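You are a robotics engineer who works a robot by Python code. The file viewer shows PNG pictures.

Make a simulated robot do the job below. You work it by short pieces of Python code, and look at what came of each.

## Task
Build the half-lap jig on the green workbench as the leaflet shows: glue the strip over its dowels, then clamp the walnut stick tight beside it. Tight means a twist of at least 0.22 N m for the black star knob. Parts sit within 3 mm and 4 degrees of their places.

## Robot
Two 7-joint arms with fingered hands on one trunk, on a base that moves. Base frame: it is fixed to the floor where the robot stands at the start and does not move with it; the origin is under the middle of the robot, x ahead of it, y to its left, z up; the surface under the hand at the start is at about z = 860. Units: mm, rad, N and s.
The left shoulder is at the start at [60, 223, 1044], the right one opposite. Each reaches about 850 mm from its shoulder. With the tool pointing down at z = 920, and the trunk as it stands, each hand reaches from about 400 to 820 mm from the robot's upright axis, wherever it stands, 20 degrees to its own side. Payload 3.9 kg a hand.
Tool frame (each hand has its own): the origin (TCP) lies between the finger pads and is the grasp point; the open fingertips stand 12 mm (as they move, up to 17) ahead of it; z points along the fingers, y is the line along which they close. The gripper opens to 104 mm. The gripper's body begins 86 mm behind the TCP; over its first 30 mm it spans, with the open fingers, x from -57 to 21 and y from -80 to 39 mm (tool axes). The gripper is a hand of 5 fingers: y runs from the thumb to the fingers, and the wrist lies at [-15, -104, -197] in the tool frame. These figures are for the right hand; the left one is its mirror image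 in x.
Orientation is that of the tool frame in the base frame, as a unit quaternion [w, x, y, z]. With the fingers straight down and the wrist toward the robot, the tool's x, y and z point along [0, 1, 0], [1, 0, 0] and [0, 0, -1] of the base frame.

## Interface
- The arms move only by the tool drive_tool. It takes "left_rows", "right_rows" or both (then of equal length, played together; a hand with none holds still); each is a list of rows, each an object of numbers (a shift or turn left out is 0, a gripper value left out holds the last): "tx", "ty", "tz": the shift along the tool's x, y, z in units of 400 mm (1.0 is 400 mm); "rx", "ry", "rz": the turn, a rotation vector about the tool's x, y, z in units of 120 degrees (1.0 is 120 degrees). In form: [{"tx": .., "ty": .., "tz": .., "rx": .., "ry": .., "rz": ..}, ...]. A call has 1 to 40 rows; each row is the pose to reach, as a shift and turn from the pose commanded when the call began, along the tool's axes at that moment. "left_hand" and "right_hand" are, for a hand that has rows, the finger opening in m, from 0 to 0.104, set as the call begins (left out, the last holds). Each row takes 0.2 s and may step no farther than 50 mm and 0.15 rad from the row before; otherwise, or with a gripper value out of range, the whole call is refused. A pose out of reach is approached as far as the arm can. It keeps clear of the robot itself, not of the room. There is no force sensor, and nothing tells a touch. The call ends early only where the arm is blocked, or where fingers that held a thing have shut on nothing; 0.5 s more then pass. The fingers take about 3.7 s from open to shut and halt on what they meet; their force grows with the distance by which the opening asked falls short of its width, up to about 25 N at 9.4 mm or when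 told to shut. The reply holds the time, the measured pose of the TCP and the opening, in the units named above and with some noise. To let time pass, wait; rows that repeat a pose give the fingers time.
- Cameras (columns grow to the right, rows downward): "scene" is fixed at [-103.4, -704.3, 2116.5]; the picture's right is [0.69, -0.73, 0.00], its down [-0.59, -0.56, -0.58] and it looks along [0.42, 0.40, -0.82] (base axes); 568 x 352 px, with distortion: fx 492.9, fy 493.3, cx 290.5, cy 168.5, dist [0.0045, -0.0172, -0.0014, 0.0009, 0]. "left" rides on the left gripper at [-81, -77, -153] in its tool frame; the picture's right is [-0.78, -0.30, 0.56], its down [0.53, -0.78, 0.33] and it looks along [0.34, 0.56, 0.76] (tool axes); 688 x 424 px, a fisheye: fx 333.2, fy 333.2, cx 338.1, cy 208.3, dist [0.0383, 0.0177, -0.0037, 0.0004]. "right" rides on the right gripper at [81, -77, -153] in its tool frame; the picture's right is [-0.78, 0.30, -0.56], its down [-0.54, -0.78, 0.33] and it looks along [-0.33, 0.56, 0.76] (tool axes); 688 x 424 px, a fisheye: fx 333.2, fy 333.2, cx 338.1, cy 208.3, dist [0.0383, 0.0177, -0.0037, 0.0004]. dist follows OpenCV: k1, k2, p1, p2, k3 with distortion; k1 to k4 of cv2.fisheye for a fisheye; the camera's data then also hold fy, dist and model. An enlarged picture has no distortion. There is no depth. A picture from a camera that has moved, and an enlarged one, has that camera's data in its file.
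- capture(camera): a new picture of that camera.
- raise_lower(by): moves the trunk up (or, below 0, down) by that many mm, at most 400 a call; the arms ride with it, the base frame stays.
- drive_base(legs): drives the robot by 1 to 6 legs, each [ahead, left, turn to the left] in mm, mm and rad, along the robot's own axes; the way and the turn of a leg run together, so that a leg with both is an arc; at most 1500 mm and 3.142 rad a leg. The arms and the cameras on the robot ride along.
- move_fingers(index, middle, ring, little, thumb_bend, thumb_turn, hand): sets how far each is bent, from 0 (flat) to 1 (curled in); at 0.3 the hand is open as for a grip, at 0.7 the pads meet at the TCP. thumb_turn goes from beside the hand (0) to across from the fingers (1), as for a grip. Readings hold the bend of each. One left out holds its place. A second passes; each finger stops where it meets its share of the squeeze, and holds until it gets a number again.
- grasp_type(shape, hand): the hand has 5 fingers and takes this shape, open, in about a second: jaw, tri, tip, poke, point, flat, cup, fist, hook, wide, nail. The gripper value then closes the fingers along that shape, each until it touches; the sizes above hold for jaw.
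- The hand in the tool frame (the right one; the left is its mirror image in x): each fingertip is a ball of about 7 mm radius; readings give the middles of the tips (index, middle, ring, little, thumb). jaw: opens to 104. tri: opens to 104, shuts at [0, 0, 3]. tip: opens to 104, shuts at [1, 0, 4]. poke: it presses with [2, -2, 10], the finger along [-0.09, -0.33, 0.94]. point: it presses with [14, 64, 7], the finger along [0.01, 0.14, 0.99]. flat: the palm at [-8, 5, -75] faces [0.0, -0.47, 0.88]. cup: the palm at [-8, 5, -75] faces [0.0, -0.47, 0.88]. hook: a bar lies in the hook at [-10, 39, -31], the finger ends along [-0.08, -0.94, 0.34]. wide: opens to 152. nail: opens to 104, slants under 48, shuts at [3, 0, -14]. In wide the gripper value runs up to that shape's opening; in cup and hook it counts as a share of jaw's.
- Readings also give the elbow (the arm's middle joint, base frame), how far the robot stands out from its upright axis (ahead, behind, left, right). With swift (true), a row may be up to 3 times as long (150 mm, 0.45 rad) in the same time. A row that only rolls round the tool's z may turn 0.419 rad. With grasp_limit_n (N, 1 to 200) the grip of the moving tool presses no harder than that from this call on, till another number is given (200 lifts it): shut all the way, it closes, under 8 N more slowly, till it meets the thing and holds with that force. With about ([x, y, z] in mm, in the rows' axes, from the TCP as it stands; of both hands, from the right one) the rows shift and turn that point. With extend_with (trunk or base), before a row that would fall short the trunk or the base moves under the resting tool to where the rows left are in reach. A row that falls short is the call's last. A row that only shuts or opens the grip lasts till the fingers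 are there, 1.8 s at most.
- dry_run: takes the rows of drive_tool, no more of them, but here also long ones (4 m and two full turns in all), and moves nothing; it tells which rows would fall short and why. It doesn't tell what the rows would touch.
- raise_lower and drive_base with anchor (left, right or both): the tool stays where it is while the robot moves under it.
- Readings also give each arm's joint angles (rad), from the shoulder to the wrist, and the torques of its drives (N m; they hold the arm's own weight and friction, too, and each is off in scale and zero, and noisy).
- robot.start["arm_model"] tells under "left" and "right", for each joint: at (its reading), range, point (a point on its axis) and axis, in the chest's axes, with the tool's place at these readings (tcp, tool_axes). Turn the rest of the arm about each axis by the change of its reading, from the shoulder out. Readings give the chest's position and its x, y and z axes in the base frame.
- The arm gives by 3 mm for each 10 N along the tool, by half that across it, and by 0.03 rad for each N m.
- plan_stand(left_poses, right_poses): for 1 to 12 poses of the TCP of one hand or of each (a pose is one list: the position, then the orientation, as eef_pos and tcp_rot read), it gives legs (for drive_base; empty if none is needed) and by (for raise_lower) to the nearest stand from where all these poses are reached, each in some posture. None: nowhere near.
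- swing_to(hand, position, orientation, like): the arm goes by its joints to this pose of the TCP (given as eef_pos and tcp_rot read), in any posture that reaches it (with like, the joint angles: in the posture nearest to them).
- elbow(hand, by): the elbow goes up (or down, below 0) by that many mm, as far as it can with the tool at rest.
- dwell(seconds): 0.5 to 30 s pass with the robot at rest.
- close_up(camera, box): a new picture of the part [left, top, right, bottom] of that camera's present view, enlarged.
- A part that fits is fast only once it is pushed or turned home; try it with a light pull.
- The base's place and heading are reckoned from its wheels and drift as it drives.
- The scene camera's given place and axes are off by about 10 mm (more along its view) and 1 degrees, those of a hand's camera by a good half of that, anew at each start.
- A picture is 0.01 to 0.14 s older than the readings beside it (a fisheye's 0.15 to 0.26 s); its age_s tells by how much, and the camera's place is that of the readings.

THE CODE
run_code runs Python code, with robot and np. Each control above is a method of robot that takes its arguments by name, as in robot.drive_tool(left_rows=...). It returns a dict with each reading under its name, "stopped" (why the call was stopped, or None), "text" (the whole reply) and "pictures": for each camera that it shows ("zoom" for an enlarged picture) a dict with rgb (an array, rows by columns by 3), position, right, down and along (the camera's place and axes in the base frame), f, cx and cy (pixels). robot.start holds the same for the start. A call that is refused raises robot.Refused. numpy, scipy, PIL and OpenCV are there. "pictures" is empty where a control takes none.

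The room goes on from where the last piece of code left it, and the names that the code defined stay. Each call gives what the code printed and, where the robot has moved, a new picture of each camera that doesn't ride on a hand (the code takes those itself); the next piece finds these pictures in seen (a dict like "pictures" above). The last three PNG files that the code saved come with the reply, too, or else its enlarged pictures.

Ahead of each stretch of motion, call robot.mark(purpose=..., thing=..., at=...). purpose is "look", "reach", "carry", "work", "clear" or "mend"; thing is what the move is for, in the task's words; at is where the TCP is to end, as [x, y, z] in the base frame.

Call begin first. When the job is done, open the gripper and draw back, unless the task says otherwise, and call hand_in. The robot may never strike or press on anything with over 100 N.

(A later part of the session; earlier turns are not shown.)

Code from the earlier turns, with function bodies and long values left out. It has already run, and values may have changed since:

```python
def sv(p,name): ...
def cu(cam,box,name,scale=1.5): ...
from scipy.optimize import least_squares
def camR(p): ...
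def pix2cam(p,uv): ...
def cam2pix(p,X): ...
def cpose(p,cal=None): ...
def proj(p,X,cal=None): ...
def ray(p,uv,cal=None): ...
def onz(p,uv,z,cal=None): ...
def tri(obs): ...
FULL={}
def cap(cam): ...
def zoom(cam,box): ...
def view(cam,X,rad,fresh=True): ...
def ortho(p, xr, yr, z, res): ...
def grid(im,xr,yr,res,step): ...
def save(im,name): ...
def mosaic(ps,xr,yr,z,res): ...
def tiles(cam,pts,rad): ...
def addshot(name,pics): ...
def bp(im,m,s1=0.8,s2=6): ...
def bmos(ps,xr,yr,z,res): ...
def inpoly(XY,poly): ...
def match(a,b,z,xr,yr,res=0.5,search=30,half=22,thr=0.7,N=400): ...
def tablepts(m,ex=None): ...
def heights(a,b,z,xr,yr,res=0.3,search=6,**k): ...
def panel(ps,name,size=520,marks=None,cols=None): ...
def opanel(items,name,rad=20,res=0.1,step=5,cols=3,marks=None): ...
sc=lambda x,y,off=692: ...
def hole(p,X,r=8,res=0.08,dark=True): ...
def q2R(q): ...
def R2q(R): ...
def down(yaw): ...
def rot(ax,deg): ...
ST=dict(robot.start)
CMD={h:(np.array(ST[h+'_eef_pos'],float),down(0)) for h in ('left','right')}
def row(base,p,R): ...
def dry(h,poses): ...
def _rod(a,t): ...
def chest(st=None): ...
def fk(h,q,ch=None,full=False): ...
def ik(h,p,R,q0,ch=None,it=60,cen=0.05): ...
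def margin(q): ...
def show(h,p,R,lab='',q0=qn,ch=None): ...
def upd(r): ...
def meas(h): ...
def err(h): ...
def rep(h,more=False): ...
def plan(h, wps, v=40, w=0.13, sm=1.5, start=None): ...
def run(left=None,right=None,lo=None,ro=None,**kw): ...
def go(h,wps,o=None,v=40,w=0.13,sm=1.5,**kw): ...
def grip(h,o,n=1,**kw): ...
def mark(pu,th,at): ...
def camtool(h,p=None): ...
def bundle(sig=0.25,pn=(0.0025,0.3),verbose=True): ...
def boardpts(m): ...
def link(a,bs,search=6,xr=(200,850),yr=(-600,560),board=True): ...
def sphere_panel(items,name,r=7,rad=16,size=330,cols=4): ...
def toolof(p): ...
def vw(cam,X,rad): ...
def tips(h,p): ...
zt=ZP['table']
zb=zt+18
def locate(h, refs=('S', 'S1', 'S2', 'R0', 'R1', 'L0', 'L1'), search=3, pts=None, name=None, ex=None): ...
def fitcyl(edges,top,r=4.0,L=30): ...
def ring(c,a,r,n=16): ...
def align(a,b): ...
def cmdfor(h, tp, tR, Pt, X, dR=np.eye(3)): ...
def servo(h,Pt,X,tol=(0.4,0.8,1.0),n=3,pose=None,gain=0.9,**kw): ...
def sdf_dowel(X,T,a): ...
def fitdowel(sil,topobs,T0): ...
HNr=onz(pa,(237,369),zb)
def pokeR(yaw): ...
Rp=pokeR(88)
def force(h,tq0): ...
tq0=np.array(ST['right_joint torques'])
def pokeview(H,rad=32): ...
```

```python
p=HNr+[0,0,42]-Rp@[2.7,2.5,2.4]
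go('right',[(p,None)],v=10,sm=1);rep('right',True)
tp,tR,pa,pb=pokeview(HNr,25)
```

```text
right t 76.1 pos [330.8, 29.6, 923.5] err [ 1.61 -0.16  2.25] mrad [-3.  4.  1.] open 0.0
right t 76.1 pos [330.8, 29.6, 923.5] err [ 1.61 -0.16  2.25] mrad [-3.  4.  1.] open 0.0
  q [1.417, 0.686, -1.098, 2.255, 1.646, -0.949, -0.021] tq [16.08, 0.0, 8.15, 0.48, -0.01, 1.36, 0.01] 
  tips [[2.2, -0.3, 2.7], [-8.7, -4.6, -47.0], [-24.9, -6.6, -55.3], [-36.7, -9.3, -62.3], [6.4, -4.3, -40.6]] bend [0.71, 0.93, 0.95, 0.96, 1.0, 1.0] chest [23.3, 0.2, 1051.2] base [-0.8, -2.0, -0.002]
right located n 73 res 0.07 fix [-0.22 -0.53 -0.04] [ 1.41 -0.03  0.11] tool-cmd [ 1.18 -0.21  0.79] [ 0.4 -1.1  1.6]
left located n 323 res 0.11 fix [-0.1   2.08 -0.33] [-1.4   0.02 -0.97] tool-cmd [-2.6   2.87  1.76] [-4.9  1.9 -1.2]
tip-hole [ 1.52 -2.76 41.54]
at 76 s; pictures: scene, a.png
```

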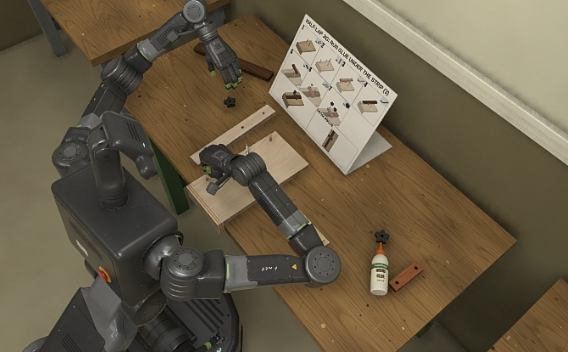

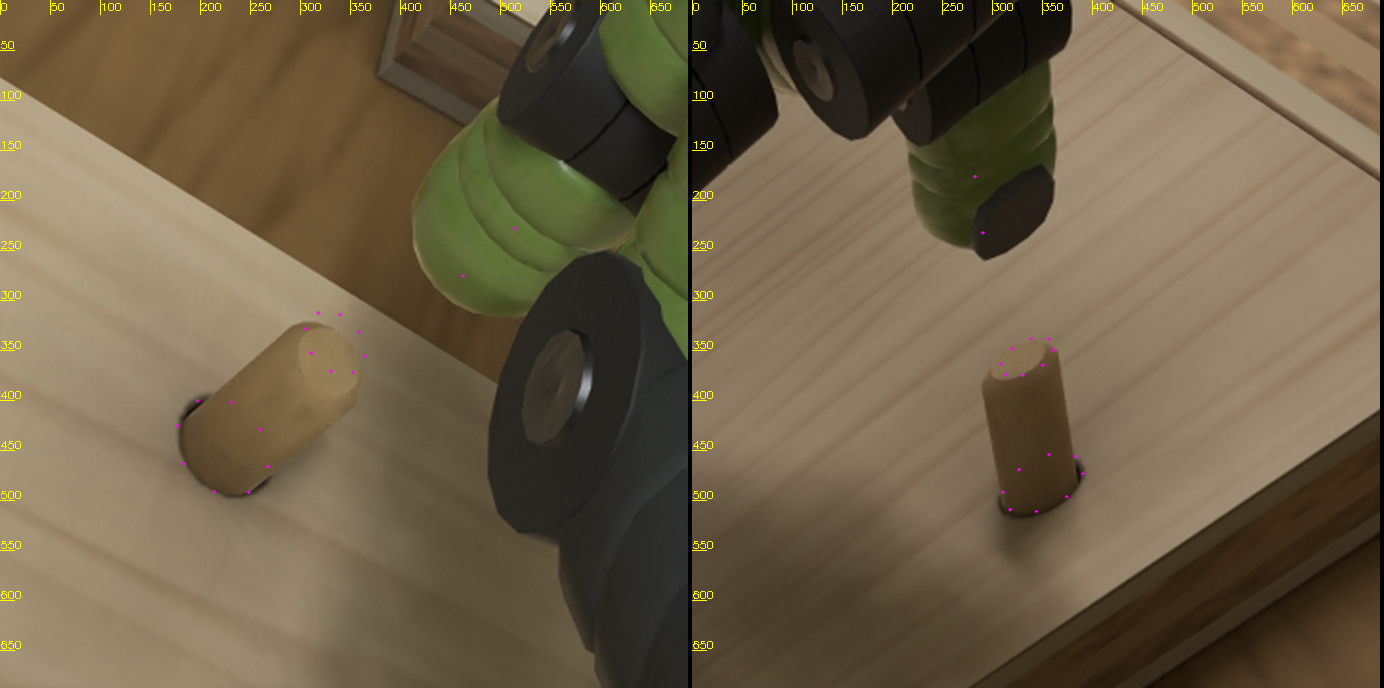

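```python
T,res=tri([(pa,(327,360)),(pb,(327,360))]);Hb,res2=tri([(pa,(226,446)),(pb,(348,486))]);print(T-HNr,res,Hb-HNr,res2)
HF=np.array([563.9,2.5,zb])
pa2,pb2=vw('scene',HF+[0,0,12],25),vw('left',HF+[0,0,12],25)
panel([pb2,pa2],'a.png',marks=[HF,HF+[0,0,23]])
```

```text
[ 0.06 -1.24 17.1 ] [0.1, 0.1] [ 0.37  0.15 -0.08] [0.04, 0.04]
at 76 s; pictures: a.png
```

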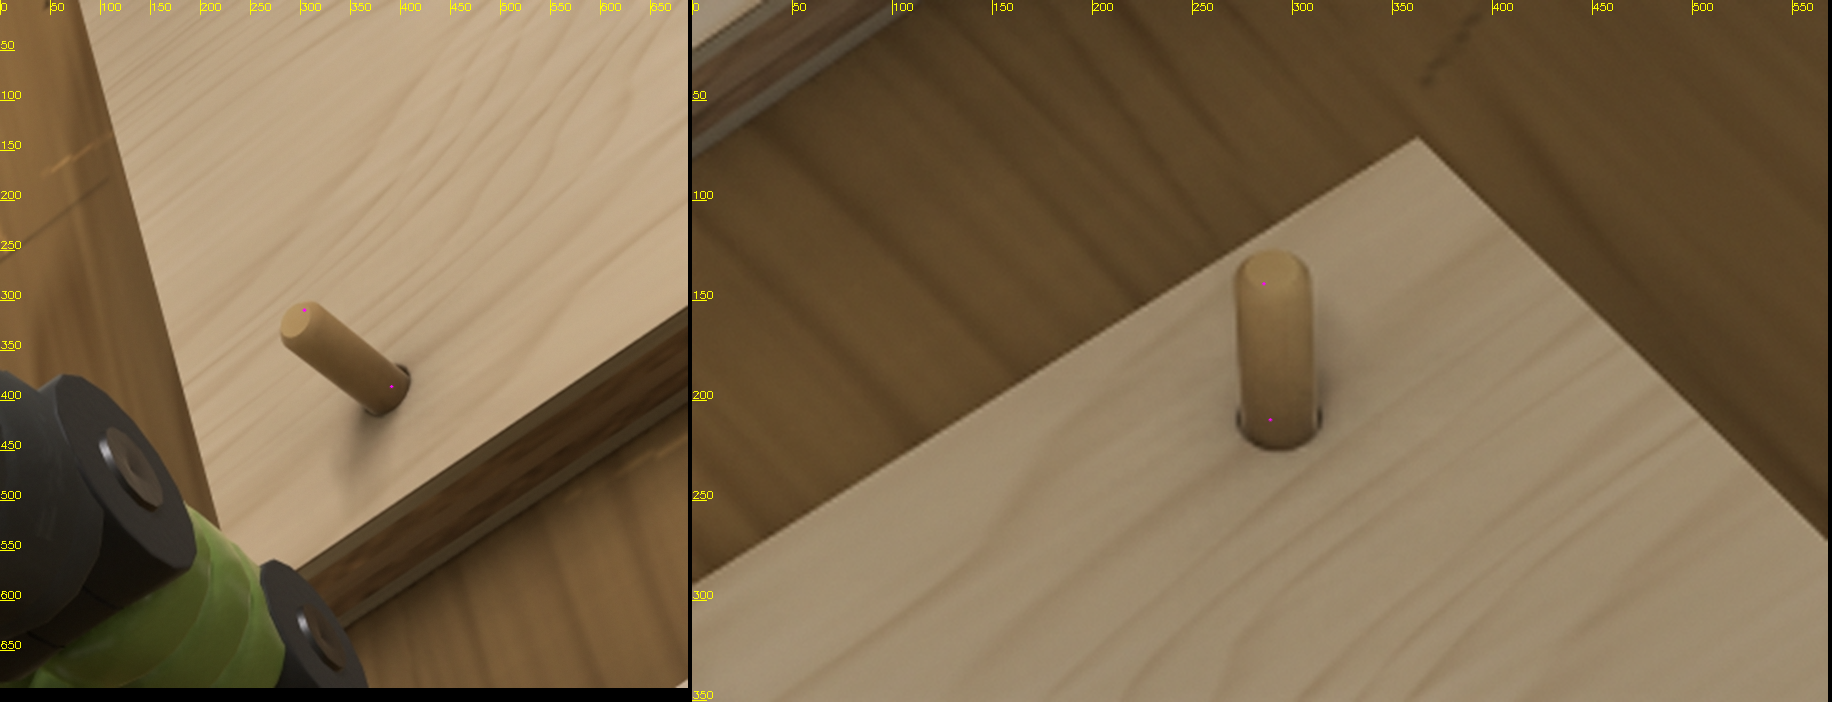

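```python
TF,_=tri([(pb2,(295,320)),(pa2,sc(1272,269))]);HF,_=tri([(pb2,(387,390)),(pa2,sc(1279,418))]);print(TF,HF)
HN=np.r_[Hb[:2],zb];TN=T.copy();TR=tips('right',FULL['right'])
mark('work','second dowel',TN+[0,0,8])
p=CMD['right'][0]+(TN+[0.3,1.5,8]-TR[0])
go('right',[(p,None,8),(p+[0,0.8,-8],None),(p+[0.3,3.5,-9],None)],v=2,sm=1);rep('right',True);print('F',force('right',tq0))
tp,tR,pa,pb=pokeview(HN,25)
```

```text
[565.83   3.13 901.2 ] [564.89   2.16 877.69]
right t 78.3 pos [327.5, 35.3, 896.6] err [-0.83 -0.98  0.79] mrad [1. 2. 1.] open 0.0
right t 78.3 pos [327.5, 35.3, 896.6] err [-0.83 -0.98  0.79] mrad [1. 2. 1.] open 0.0
  q [1.379, 0.681, -1.155, 2.26, 1.573, -0.904, -0.026] tq [15.06, 1.26, 7.41, 0.16, -0.14, 0.56, -0.07] 
  tips [[2.1, 2.2, 3.5], [-8.7, -4.6, -47.0], [-24.9, -6.6, -55.3], [-36.7, -9.3, -62.3], [6.4, -4.3, -40.6]] bend [0.7, 0.93, 0.95, 0.96, 1.0, 1.0] chest [23.6, 1.1, 1050.2] base [-0.8, -2.0, -0.002]
F [ 0.41 -1.45 -3.17]
right located n 52 res 0.06 fix [ 0.28 -0.42 -1.02] [ 0.8  -0.52 -0.69] tool-cmd [-0.33  0.56  0.25] [ 0.5 -0.7  2.4]
left located n 330 res 0.14 fix [-1.92 -0.24 -0.11] [-0.34  0.02 -0.37] tool-cmd [-2.81  3.43  1.15] [-6.8  1.  -1.5]
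tip-hole [-1.08  6.99 15.63]
at 78 s; pictures: scene, a.png
```

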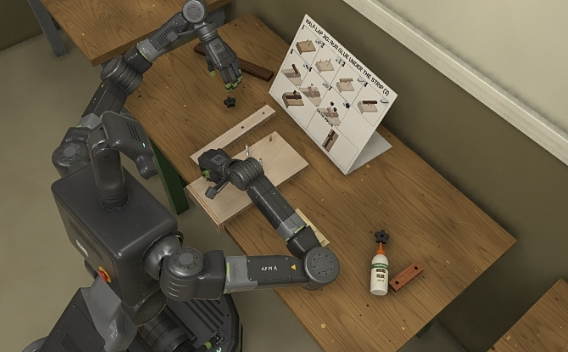

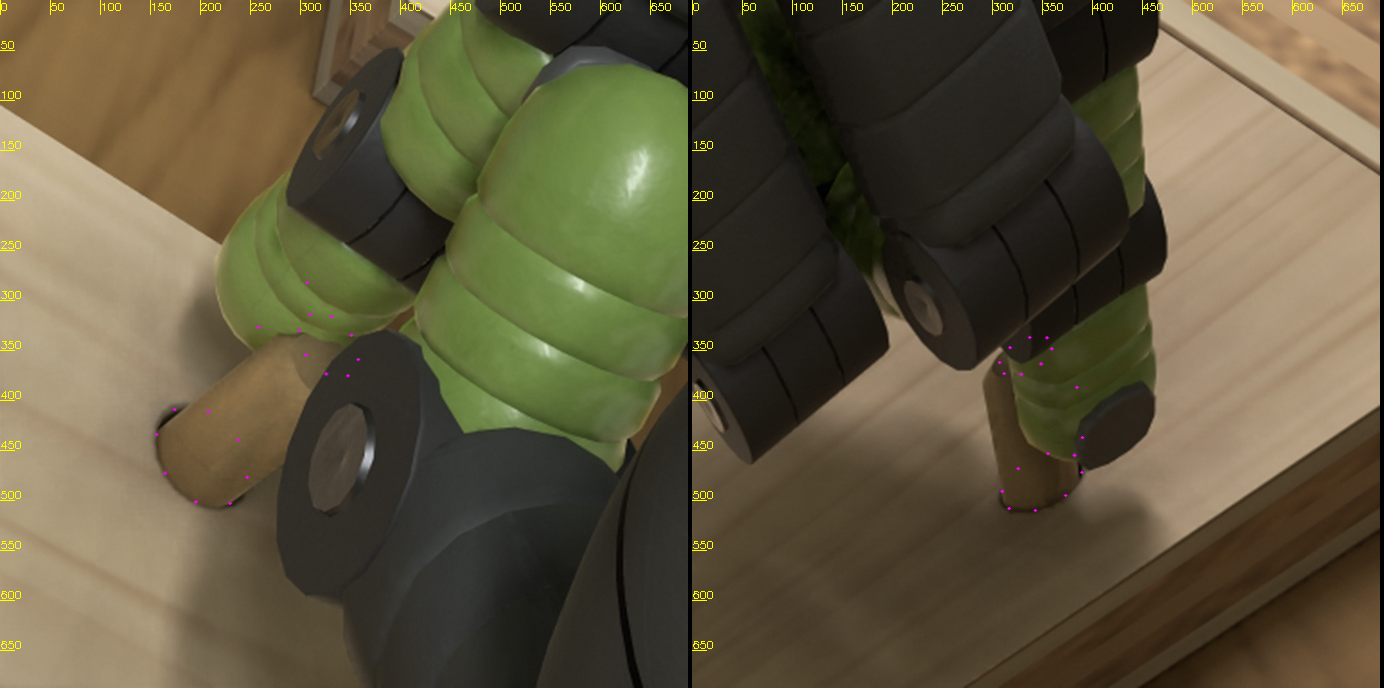

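```python
p=CMD['right'][0]
mark('mend','second dowel',HN+[0,-10,16])
go('right',[(p+[0,1,14],None),(p+[1,-19,17],None)],v=8,sm=1)
tp,tR=locate('right');locate('left');TR=tips('right',FULL['right']);print(TR[0]-HN)
pa,pb=vw('right',HN+[0,0,9],13),vw('left',HN+[0,0,9],13)
def vmarks(H,hs=(2,5,8,11,14)):
    return ring(H,[0,0,1],4.3,12)+ring(H+[0,0,17.1],[0,0,1],2.7,12)
panel([pa,pb],'a.png',marks=vmarks(HN))
```

```text
right t 79.9 pos [328.8, 18.7, 914.3] err [-0.53  1.42  1.49] mrad [2. 0. 0.] open 0.0
right located n 73 res 0.07 fix [-0.25  0.44 -0.13] [1.52 1.09 0.67] tool-cmd [0.41 0.95 0.72] [ 1.  -1.   1.1]
left located n 264 res 0.12 fix [0.69 0.43 2.54] [-2.2   1.2  -0.17] tool-cmd [-2.78  2.63  1.51] [-4.8  1.4 -1. ]
[ -0.45 -16.08  32.67]
at 80 s; pictures: scene, a.png
```

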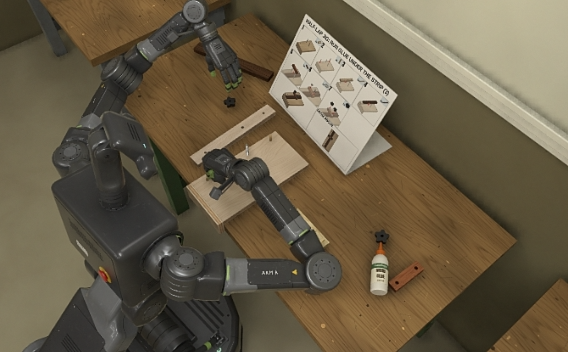

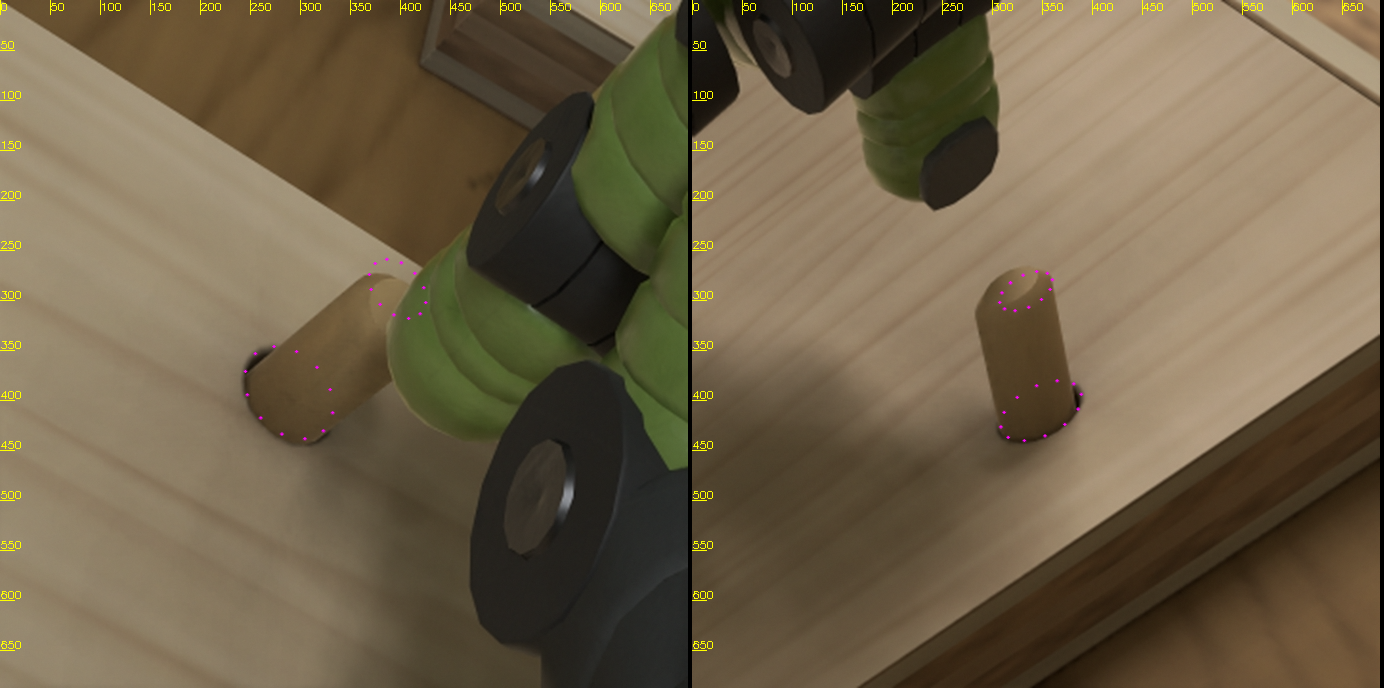

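```python
from scipy.ndimage import map_coordinates, gaussian_filter1d
def lean(ps,H,hs=np.arange(3,14.1,1.0),r=4.0,win=2.4):
    A=[];b0=[];b1=[]
    for p in ps:
        o=cpose(p)[1];d=H-o;n=np.array([-d[1],d[0],0]);n/=np.linalg.norm(n);s=np.arange(-r-3,r+3,0.04);c=[];w=[]
        for h in hs:
            pr=0
            for dh in (-.3,0,.3):
                uv=proj(p,H+[0,0,h+dh]+np.outer(s,n));pr=pr+np.array([map_coordinates(p['rgb'][:,:,k].astype(float),[uv[:,1],uv[:,0]],order=1) for k in range(3)])
            g=np.linalg.norm(gaussian_filter1d(pr,3,axis=1,order=1),axis=0);k=int(2*r/0.04)
            best=max(((g[i]+g[i+kk],i,kk) for kk in range(k-8,k+9) for i in range(len(s)-kk) if abs(s[i]+r)<win))
            c.append((s[best[1]]+s[best[1]+best[2]])/2)
        c=np.array(c);q=least_squares(lambda q:q[0]+q[1]*hs-c,[0,0],loss='cauchy',f_scale=0.1).x;print(p['cam'],c,q*[1,57.3])
        A.append(n[:2]);b0.append(q[0]);b1.append(q[1])
    o=np.linalg.lstsq(np.array(A),b0,rcond=None)[0];t=np.linalg.lstsq(np.array(A),b1,rcond=None)[0];print('foot',o,'lean deg',np.degrees(t));return o,t
lean([pa,pb],HN)
p=CMD['right'][0]+[0.6,0,0]
go('right',[(p+[0,1,-14],None,7),(p+[0,9,-18],None)],v=2.5,sm=1);rep('right',True);print('F',force('right',tq0))
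tp,tR=locate('right');locate('left');TR=tips('right',FULL['right']);print(TR[0]-HN)
pa,pb=vw('right',HN+[0,0,9],13),vw('left',HN+[0,0,9],13)
lean([pb],HN)
panel([pa,pb],'a.png',marks=vmarks(HN))
```

```text
right [-0.72 -0.74 -0.78 -0.86 -0.92 -0.96 -1.02 -1.06 -1.1  -1.   -1.04 -1.4 ] [-0.57 -2.71]
left [0.62 0.7  0.74 0.82 0.86 0.9  0.94 1.02 1.06 1.1  1.14 1.2 ] [0.49 2.92]
foot [1.26 1.11] lean deg [ 0.31 -5.08]
right t 81.7 pos [330.0, 24.9, 895.9] err [ 0.07 -1.38  1.09] mrad [2. 2. 1.] open 0.0
right t 81.7 pos [330.0, 24.9, 895.9] err [ 0.07 -1.38  1.09] mrad [2. 2. 1.] open 0.0
  q [1.361, 0.714, -1.133, 2.264, 1.607, -0.913, -0.068] tq [14.84, -0.08, 7.51, 0.44, 0.08, 1.49, -0.01] 
  tips [[2.8, -2.8, 1.6], [-8.7, -4.6, -47.0], [-24.9, -6.6, -55.3], [-36.7, -9.3, -62.3], [6.4, -4.3, -40.6]] bend [0.72, 0.93, 0.95, 0.96, 1.0, 1.0] chest [22.7, 0.8, 1050.2] base [-0.8, -2.0, -0.002]
F [-0.34  4.04 -2.68]
right located n 61 res 0.08 fix [ 1.19  0.29 -0.34] [ 0.82 -0.08  0.68] tool-cmd [ 0.72 -1.86  0.94] [ 0.2 -1.   1.5]
left located n 276 res 0.11 fix [0.65 0.92 2.44] [-2.12  1.25 -0.26] tool-cmd [-2.73  2.23  1.38] [-4.3  1.9 -1.5]
[  0.8  -10.76  15.51]
left [-0.12 -0.14 -0.36 -0.22 -0.22 -0.26 -0.28 -0.3  -0.34 -0.32 -0.34 -0.36] [-0.09 -1.17]
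foot [-0.07  0.05] lean deg [-1.    0.61]
at 82 s; pictures: scene, a.png
```

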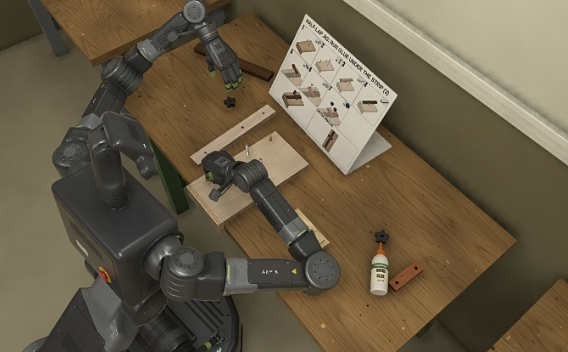

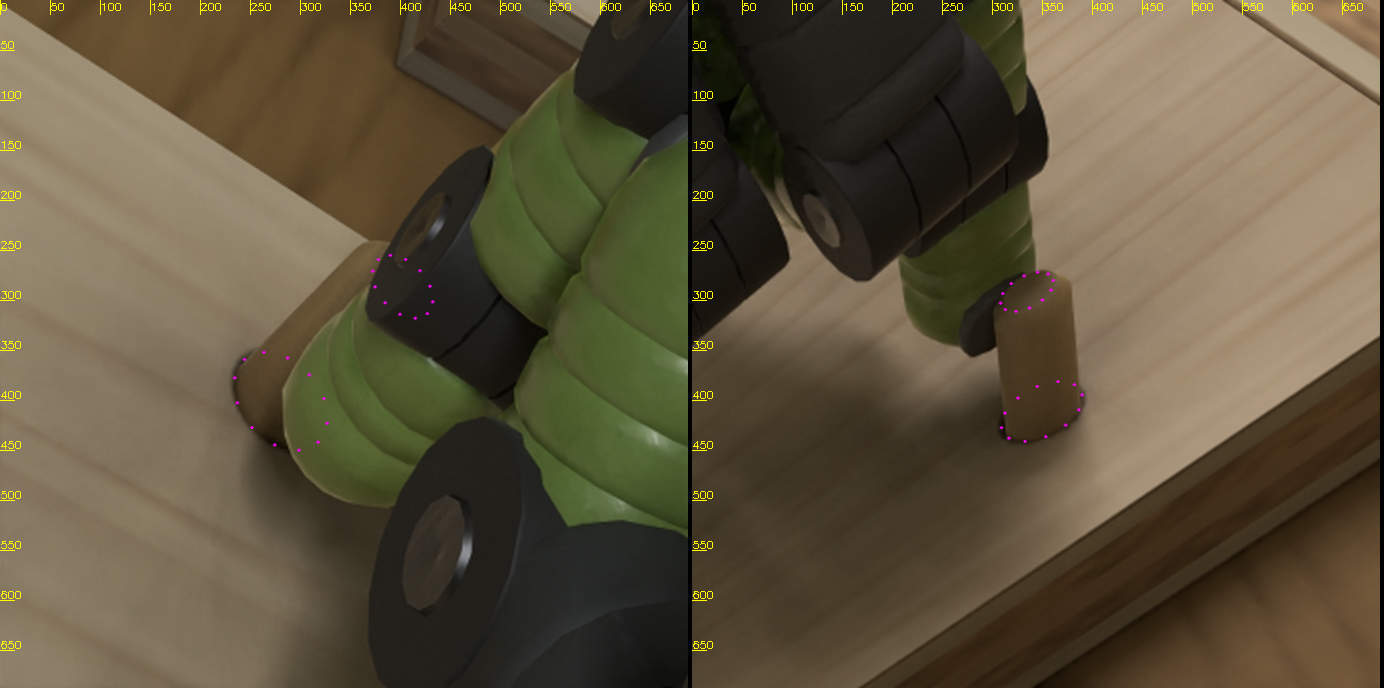

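```python
print(ST['right_elbow'])
Rq=pokeR(70);IT=np.array([2.4,0.0,2.7])
pF=TF+[0,0,9.5]-Rq@IT
show('right',pF-[0,0,15],Rq,q0=ST['right_joint angles']);show('right',CMD['right'][0],CMD['right'][1],q0=ST['right_joint angles'])
p=CMD['right'][0]
mark('reach','first dowel',pF)
go('right',[(p+[0,-8,8],None,8),(p+[10,-12,62],None,25),(pF+[-15,0,48],Rq),(pF,Rq,15)]);rep('right',True);print(ST['right_elbow'])
HF=np.r_[HF[:2],zb];tq0=np.array(ST['right_joint torques'])
tp,tR,pa,pb=pokeview(HF,25);print(TF-HF)
lean([vw('left',HN+[0,0,9],13),vw('scene',HN+[0,0,9],25)],HN);
```

```text
[304.6, -423.4, 952.4]
 [ 1.34  0.48 -0.92  1.52  1.59 -1.08 -0.38] err 0 m 0.88 elb [ 339. -359.  936.] wr [ 541. -163. 1048.]
 [ 1.28  0.69 -1.05  2.26  1.58 -0.98 -0.07] err 0 m 0.25 elb [ 301. -415.  935.] wr [ 355. -138. 1044.]
right t 85.0 pos [567.5, 1.8, 912.6] err [-0.51  0.37 -0.42] mrad [0. 0. 0.] open 0.0
right t 85.0 pos [567.5, 1.8, 912.6] err [-0.51  0.37 -0.42] mrad [0. 0. 0.] open 0.0
  q [1.463, 0.534, -1.073, 1.531, 1.705, -0.99, -0.36] tq [21.38, 0.52, 9.24, 1.73, 0.25, 1.26, 0.02] 
  tips [[2.0, 0.8, 3.5], [-8.7, -4.6, -47.0], [-24.9, -6.6, -55.3], [-36.7, -9.3, -62.3], [6.4, -4.3, -40.6]] bend [0.71, 0.93, 0.95, 0.96, 1.0, 1.0] chest [24.5, -0.1, 1050.9] base [-0.8, -2.0, -0.002]
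[344.4, -372.8, 971.2]
right located n 150 res 0.16 fix [ 1.63  1.3  -1.57] [ 0.06 -0.77 -0.61] tool-cmd [ 0.66 -0.21 -0.56] [ 2.8 -1.3  1.6]
left located n 275 res 0.10 fix [ 0.24 -0.22  2.43] [-2.19  1.27 -0.28] tool-cmd [-2.77  2.98  1.41] [-5.3  0.7 -1.2]
tip-hole [ 2.27  1.62 31.56]
[ 0.94  0.98 23.14]
left [-0.36 -0.4  -0.42 -0.46 -0.5  -0.52 -0.58 -0.62 -0.64 -0.66 -0.7  -0.74] [-0.26 -1.98]
scene [0.06 0.2  0.16 0.28 0.28 0.32 0.28 0.38 0.38 0.34 0.46 0.42] [0.06 1.62]
foot [3.07 5.51] lean deg [ 4.36 10.93]
at 85 s; pictures: scene, a.png
```

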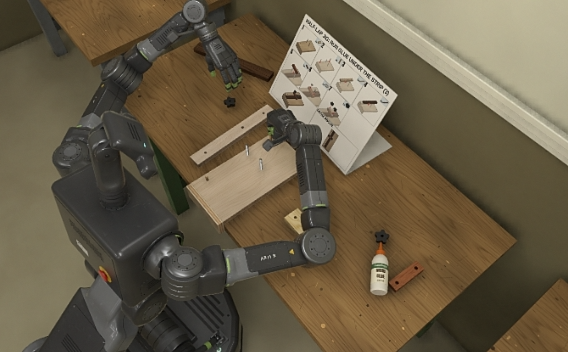

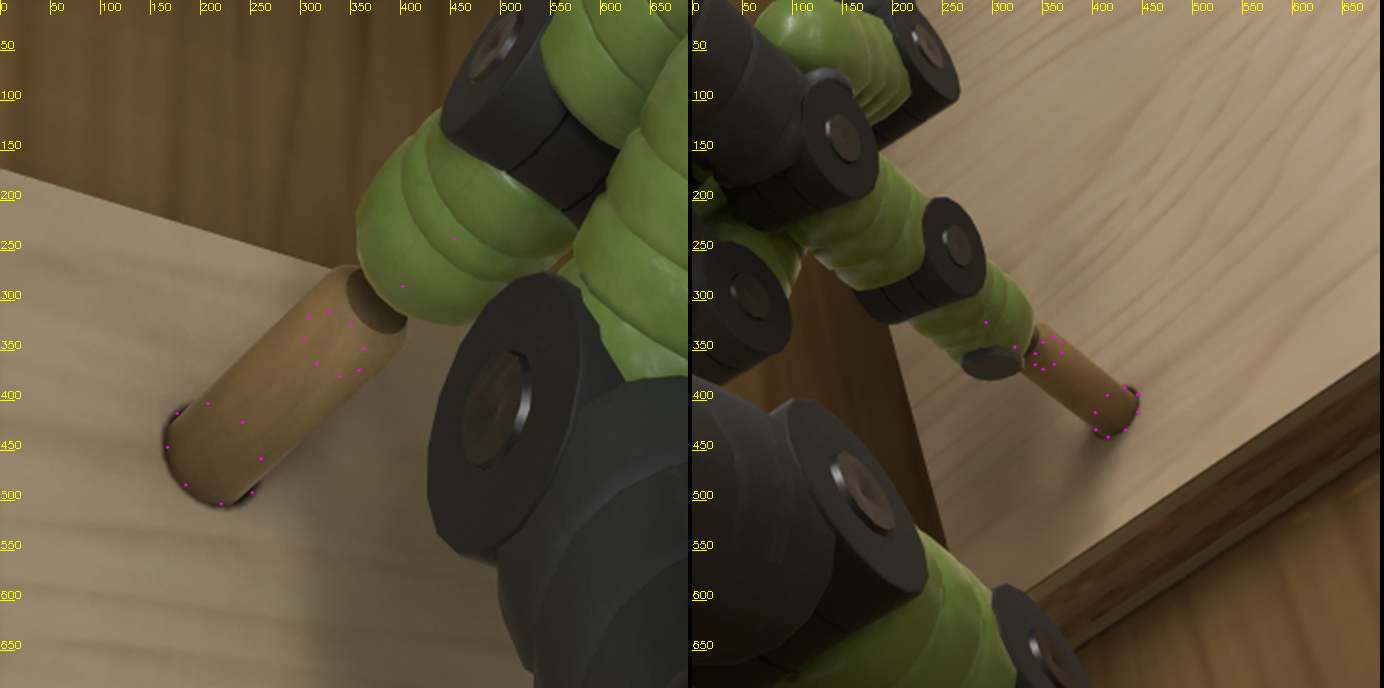

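```python
yt=down(70)[:,1];p=CMD['right'][0]+[-1.1,0,0]
mark('work','first dowel',p+[0,0,-10])
go('right',[(p+[0,0,-1.5],None),(p+[0,0,-13]+yt*0.8,None)],v=2.2,sm=1);rep('right',True);print('F',force('right',tq0),ST['right_elbow'])
tp,tR,pa,pb=pokeview(HF,25)
```

```text
right t 87.0 pos [567.5, 2.7, 908.3] err [0.32 0.52 8.28] mrad [ 8. -1. -0.] open 0.0
right t 87.0 pos [567.5, 2.7, 908.3] err [0.32 0.52 8.28] mrad [ 8. -1. -0.] open 0.0
  q [1.463, 0.541, -1.096, 1.532, 1.719, -0.962, -0.368] tq [14.61, 1.0, 3.34, 0.26, -0.6, -0.77, -0.28] 
  tips [[1.4, 0.2, 3.7], [-8.7, -4.6, -47.0], [-24.9, -6.6, -55.3], [-36.7, -9.3, -62.3], [6.4, -4.3, -40.6]] bend [0.71, 0.93, 0.95, 0.96, 1.0, 1.0] chest [22.6, 0.5, 1050.4] base [-0.8, -2.0, -0.002]
F [ -0.84  -0.19 -13.14] [338.9, -376.3, 969.5]
right located n 147 res 0.18 fix [ 0.62  0.14 -3.4 ] [ 1.14 -0.95  0.33] tool-cmd [0.2  0.31 7.49] [10.5 -5.   0.5]
left located n 238 res 0.12 fix [ 0.51 -0.5   2.63] [-2.42  1.38  0.07] tool-cmd [-3.31  2.9   1.55] [-4.9  0.4 -1.2]
tip-hole [ 1.36  2.27 26.18]
at 87 s; pictures: scene, a.png
```

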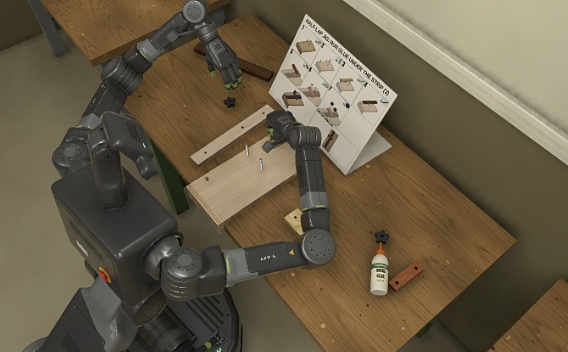

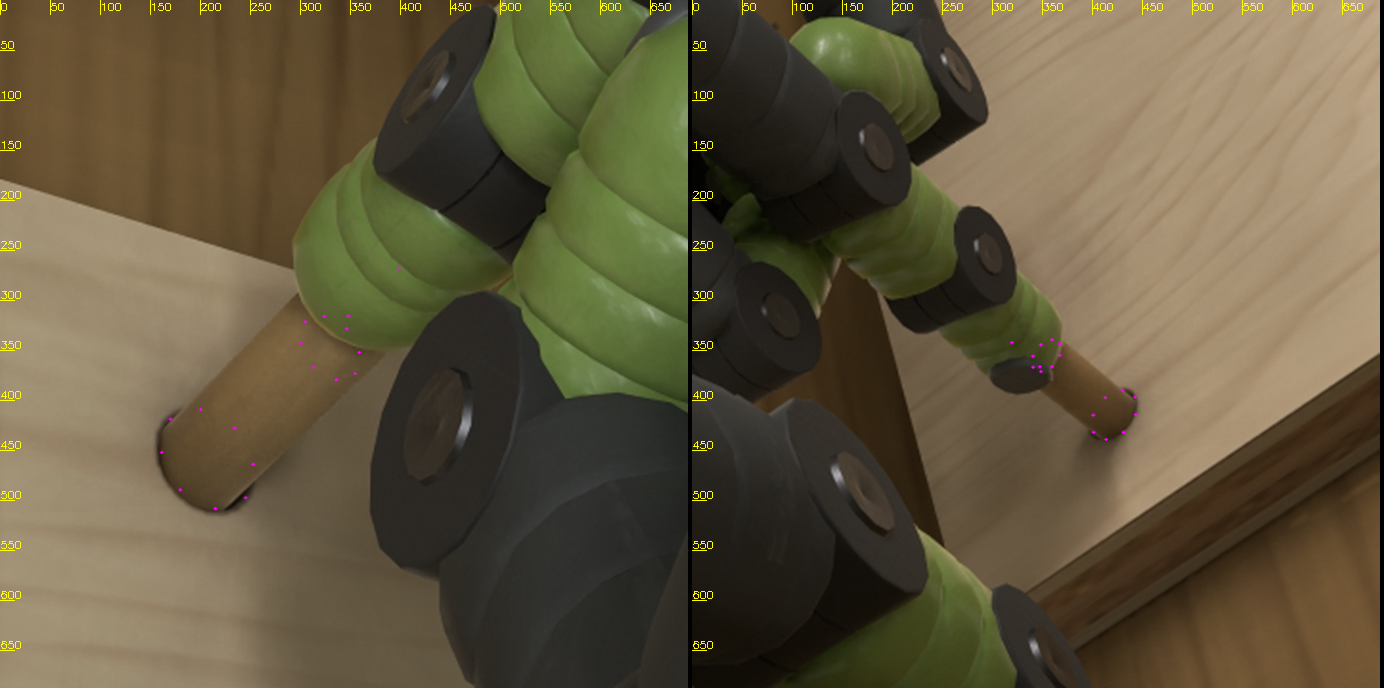

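```python
go('right',[(CMD['right'][0]+[-0.8,-0.9,-9],None)],v=2.2,sm=1);rep('right',True);print('F',force('right',tq0),ST['right_elbow'])
tp,tR,pa,pb=pokeview(HF,25)
```

```text
right t 88.8 pos [567.2, 3.6, 906.5] err [ 0.82  2.32 15.48] mrad [19. -9. -2.] open 0.0
right t 88.8 pos [567.2, 3.6, 906.5] err [ 0.82  2.32 15.48] mrad [19. -9. -2.] open 0.0
  q [1.45, 0.545, -1.089, 1.536, 1.719, -0.951, -0.38] tq [6.89, 2.06, -3.87, -0.37, -1.64, -2.92, -0.45] 
  tips [[1.8, 0.5, 3.0], [-8.7, -4.6, -47.0], [-24.9, -6.6, -55.3], [-36.7, -9.3, -62.3], [6.4, -4.3, -40.6]] bend [0.7, 0.93, 0.95, 0.96, 1.0, 1.0] chest [21.8, 0.7, 1050.2] base [-0.8, -2.0, -0.002]
F [ -1.51   0.85 -28.36] [341.2, -379.9, 968.3]
right located n 56 res 0.23 fix [ 3.36 -1.46  0.94] [2.74 0.6  4.6 ] tool-cmd [ 1.07  0.9  14.31] [17.2 -8.2  3.2]
left located n 68 res 0.20 fix [1.59 0.93 1.07] [-0.56 -0.43 -0.87] tool-cmd [-1.31  1.38  0.29] [-4.1  2.3 -2.5]
tip-hole [ 1.14  2.11 24.8 ]
at 89 s; pictures: scene, a.png
```

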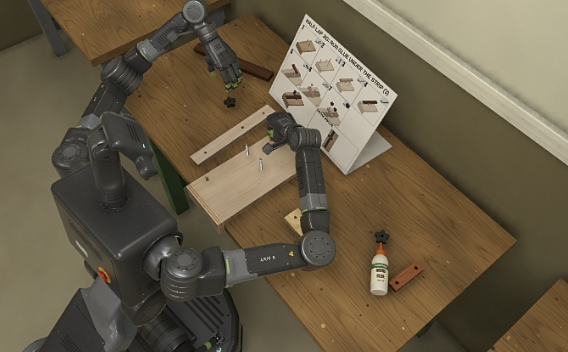

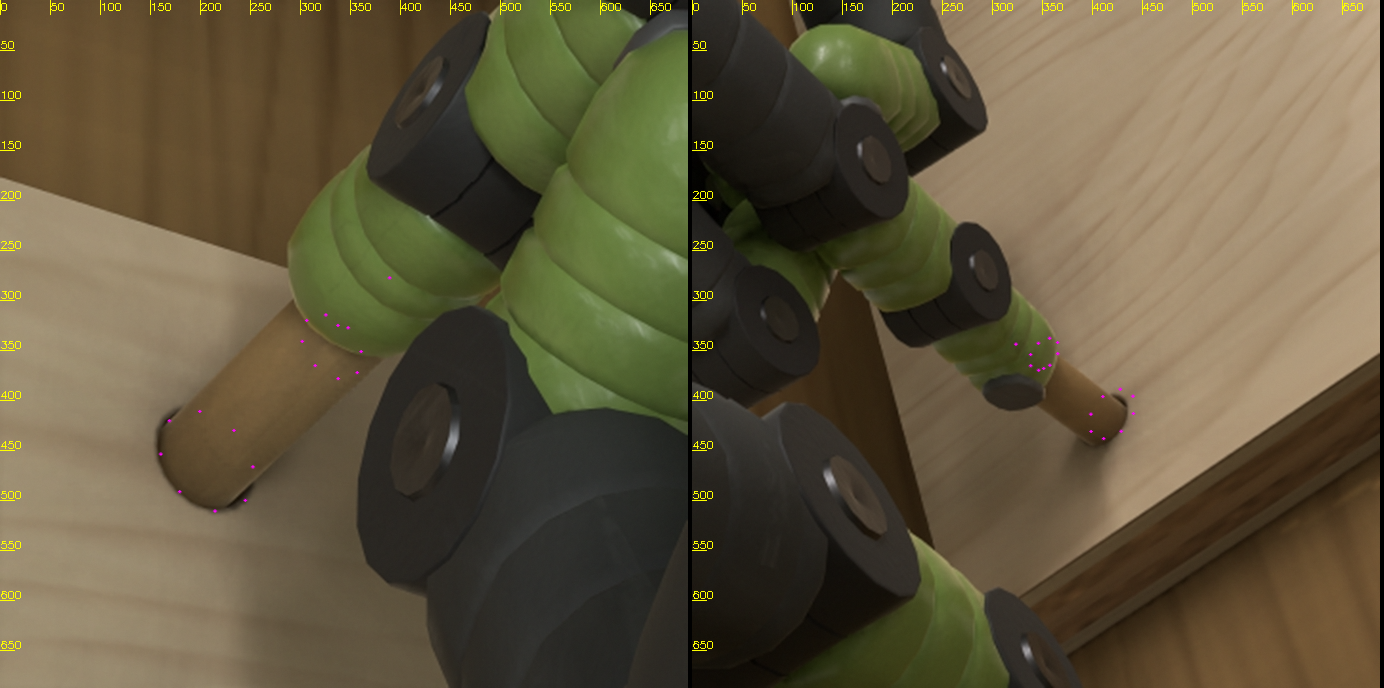

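```python
def pokeview(H,rad=32):
    tp,tR=locate('right',search=9);locate('left',search=6);TR=tips('right',FULL['right']);print('tip-hole',TR[0]-H)
    pa,pb=vw('right',H+[0,0,20],rad),vw('left',H+[0,0,20],rad)
    panel([pa,pb],'a.png',marks=ring(H,[0,0,1],4.3,8)+ring(H+[0,0,17.2],[0,0,1],2.7,8)+[TR[0],TR[0]-[0,0,7]]);return tp,tR,pa,pb
go('right',[(CMD['right'][0]+[-0.6,-1.2,-8],None)],v=2.2,sm=1);rep('right',True);print('F',force('right',tq0),ST['right_elbow'])
tp,tR,pa,pb=pokeview(HF,25)
```

```text
right t 90.5 pos [566.1, 0.7, 900.6] err [ 0.32  0.62 17.58] mrad [22. -8.  2.] open 0.0
right t 90.5 pos [566.1, 0.7, 900.6] err [ 0.32  0.62 17.58] mrad [22. -8.  2.] open 0.0
  q [1.438, 0.55, -1.089, 1.541, 1.716, -0.944, -0.387] tq [4.55, 2.96, -5.41, -1.19, -2.15, -3.37, -0.64] 
  tips [[1.8, 0.5, 3.0], [-8.7, -4.6, -47.0], [-24.9, -6.6, -55.3], [-36.7, -9.3, -62.3], [6.4, -4.3, -40.6]] bend [0.71, 0.93, 0.95, 0.96, 1.0, 1.0] chest [21.4, -0.3, 1050.2] base [-0.8, -2.0, -0.002]
F [ -0.41   0.57 -32.46] [338.9, -380.8, 963.2]
right located n 134 res 0.17 fix [ 1.26 -1.03  0.51] [ 0.17 -0.04  0.14] tool-cmd [-0.4   0.85 17.32] [ 21.4 -12.1   1. ]
left located n 326 res 0.11 fix [-0.53  0.21 -0.13] [-0.99  0.03 -0.26] tool-cmd [-3.82  2.7   1.38] [-5.   1.9 -1.5]
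tip-hole [-0.92  0.88 19.81]
at 91 s; pictures: scene, a.png
```

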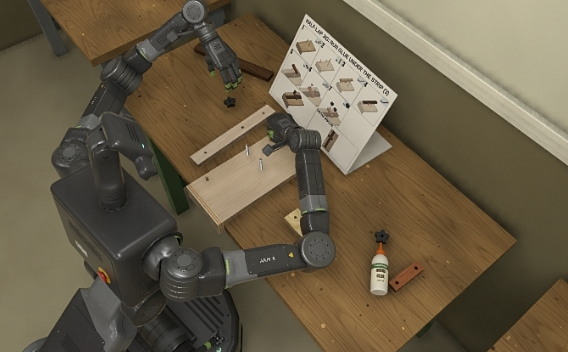

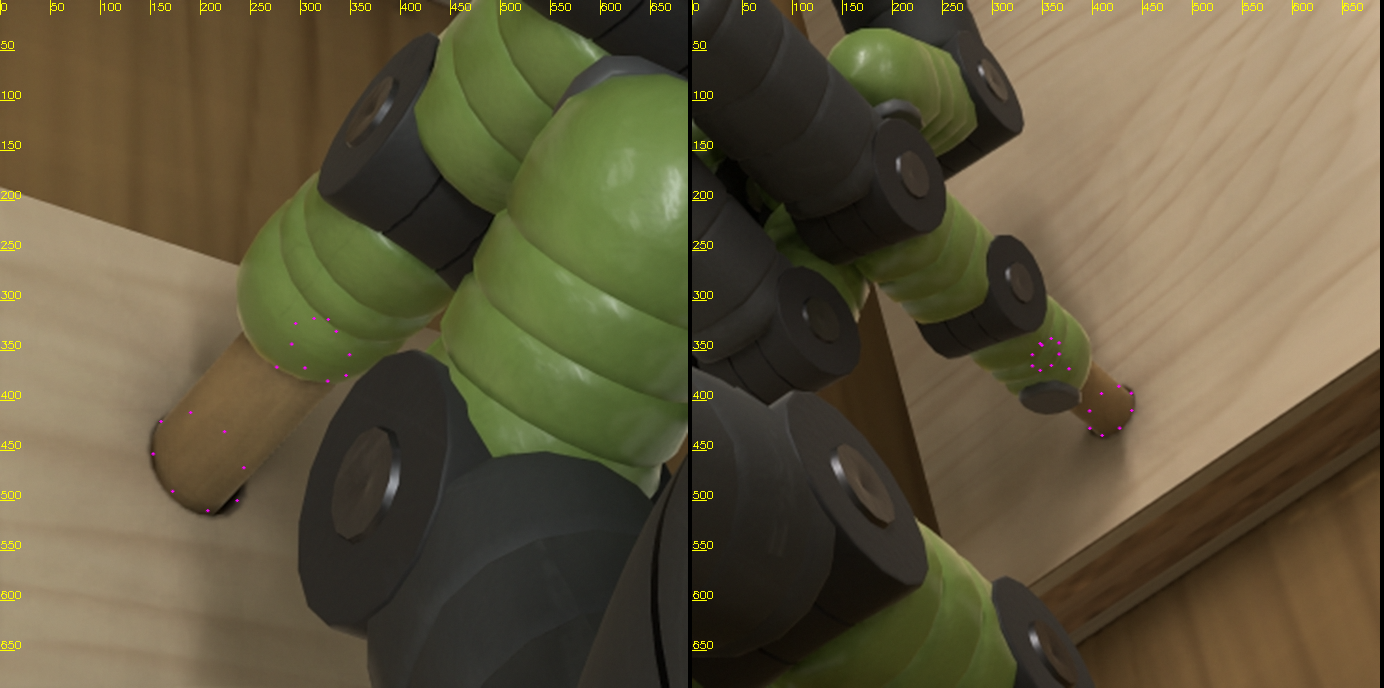

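```python
p=CMD['right'][0]
run(right=[(p+[0.6,-0.4,-1.5],Rq),(p+[0.9,-0.6,-2.5],Rq)]+plan('right',[(p+[1,-1,48],None)],v=10,sm=1,start=(p+[0.9,-0.6,-2.5],Rq)));rep('right')
tp,tR=locate('right');locate('left')
pa,pb=vw('right',HF+[0,0,9],13),vw('left',HF+[0,0,9],13)
lean([pa,pb],HF)
panel([pa,pb],'a.png',marks=vmarks(HF))
ps=view('scene',[450,-515,880],110)
opanel([(ps,[455,-520,zt+22.5])],'b.png',rad=110,res=0.3,step=20)
```

```text
right t 93.1 pos [566.0, -0.6, 932.3] err [-0.78  0.32  1.28] mrad [1. 2. 0.] open 0.0
right located n 84 res 0.18 fix [-0.77 -2.09  0.83] [ 2.5  -0.63 -1.05] tool-cmd [-0.51 -0.91 -0.15] [ 0.4 -2.1  2.1]
left located n 306 res 0.11 fix [-0.15  1.27 -0.2 ] [-1.    0.58 -0.04] tool-cmd [-2.58  2.79  1.86] [-4.5  2.1 -1.4]
right [-0.5  -0.48 -0.5  -0.48 -0.54 -0.62 -0.64 -0.66 -0.68 -0.72 -0.72 -0.76] [-0.37 -1.59]
left [0.   0.   0.02 0.04 0.02 0.02 0.02 0.06 0.06 0.04 0.04 0.04] [-0.    0.23]
foot [ 0.1  -0.41] lean deg [ 0.64 -1.55]
at 93 s; pictures: scene, a.png, b.png
```

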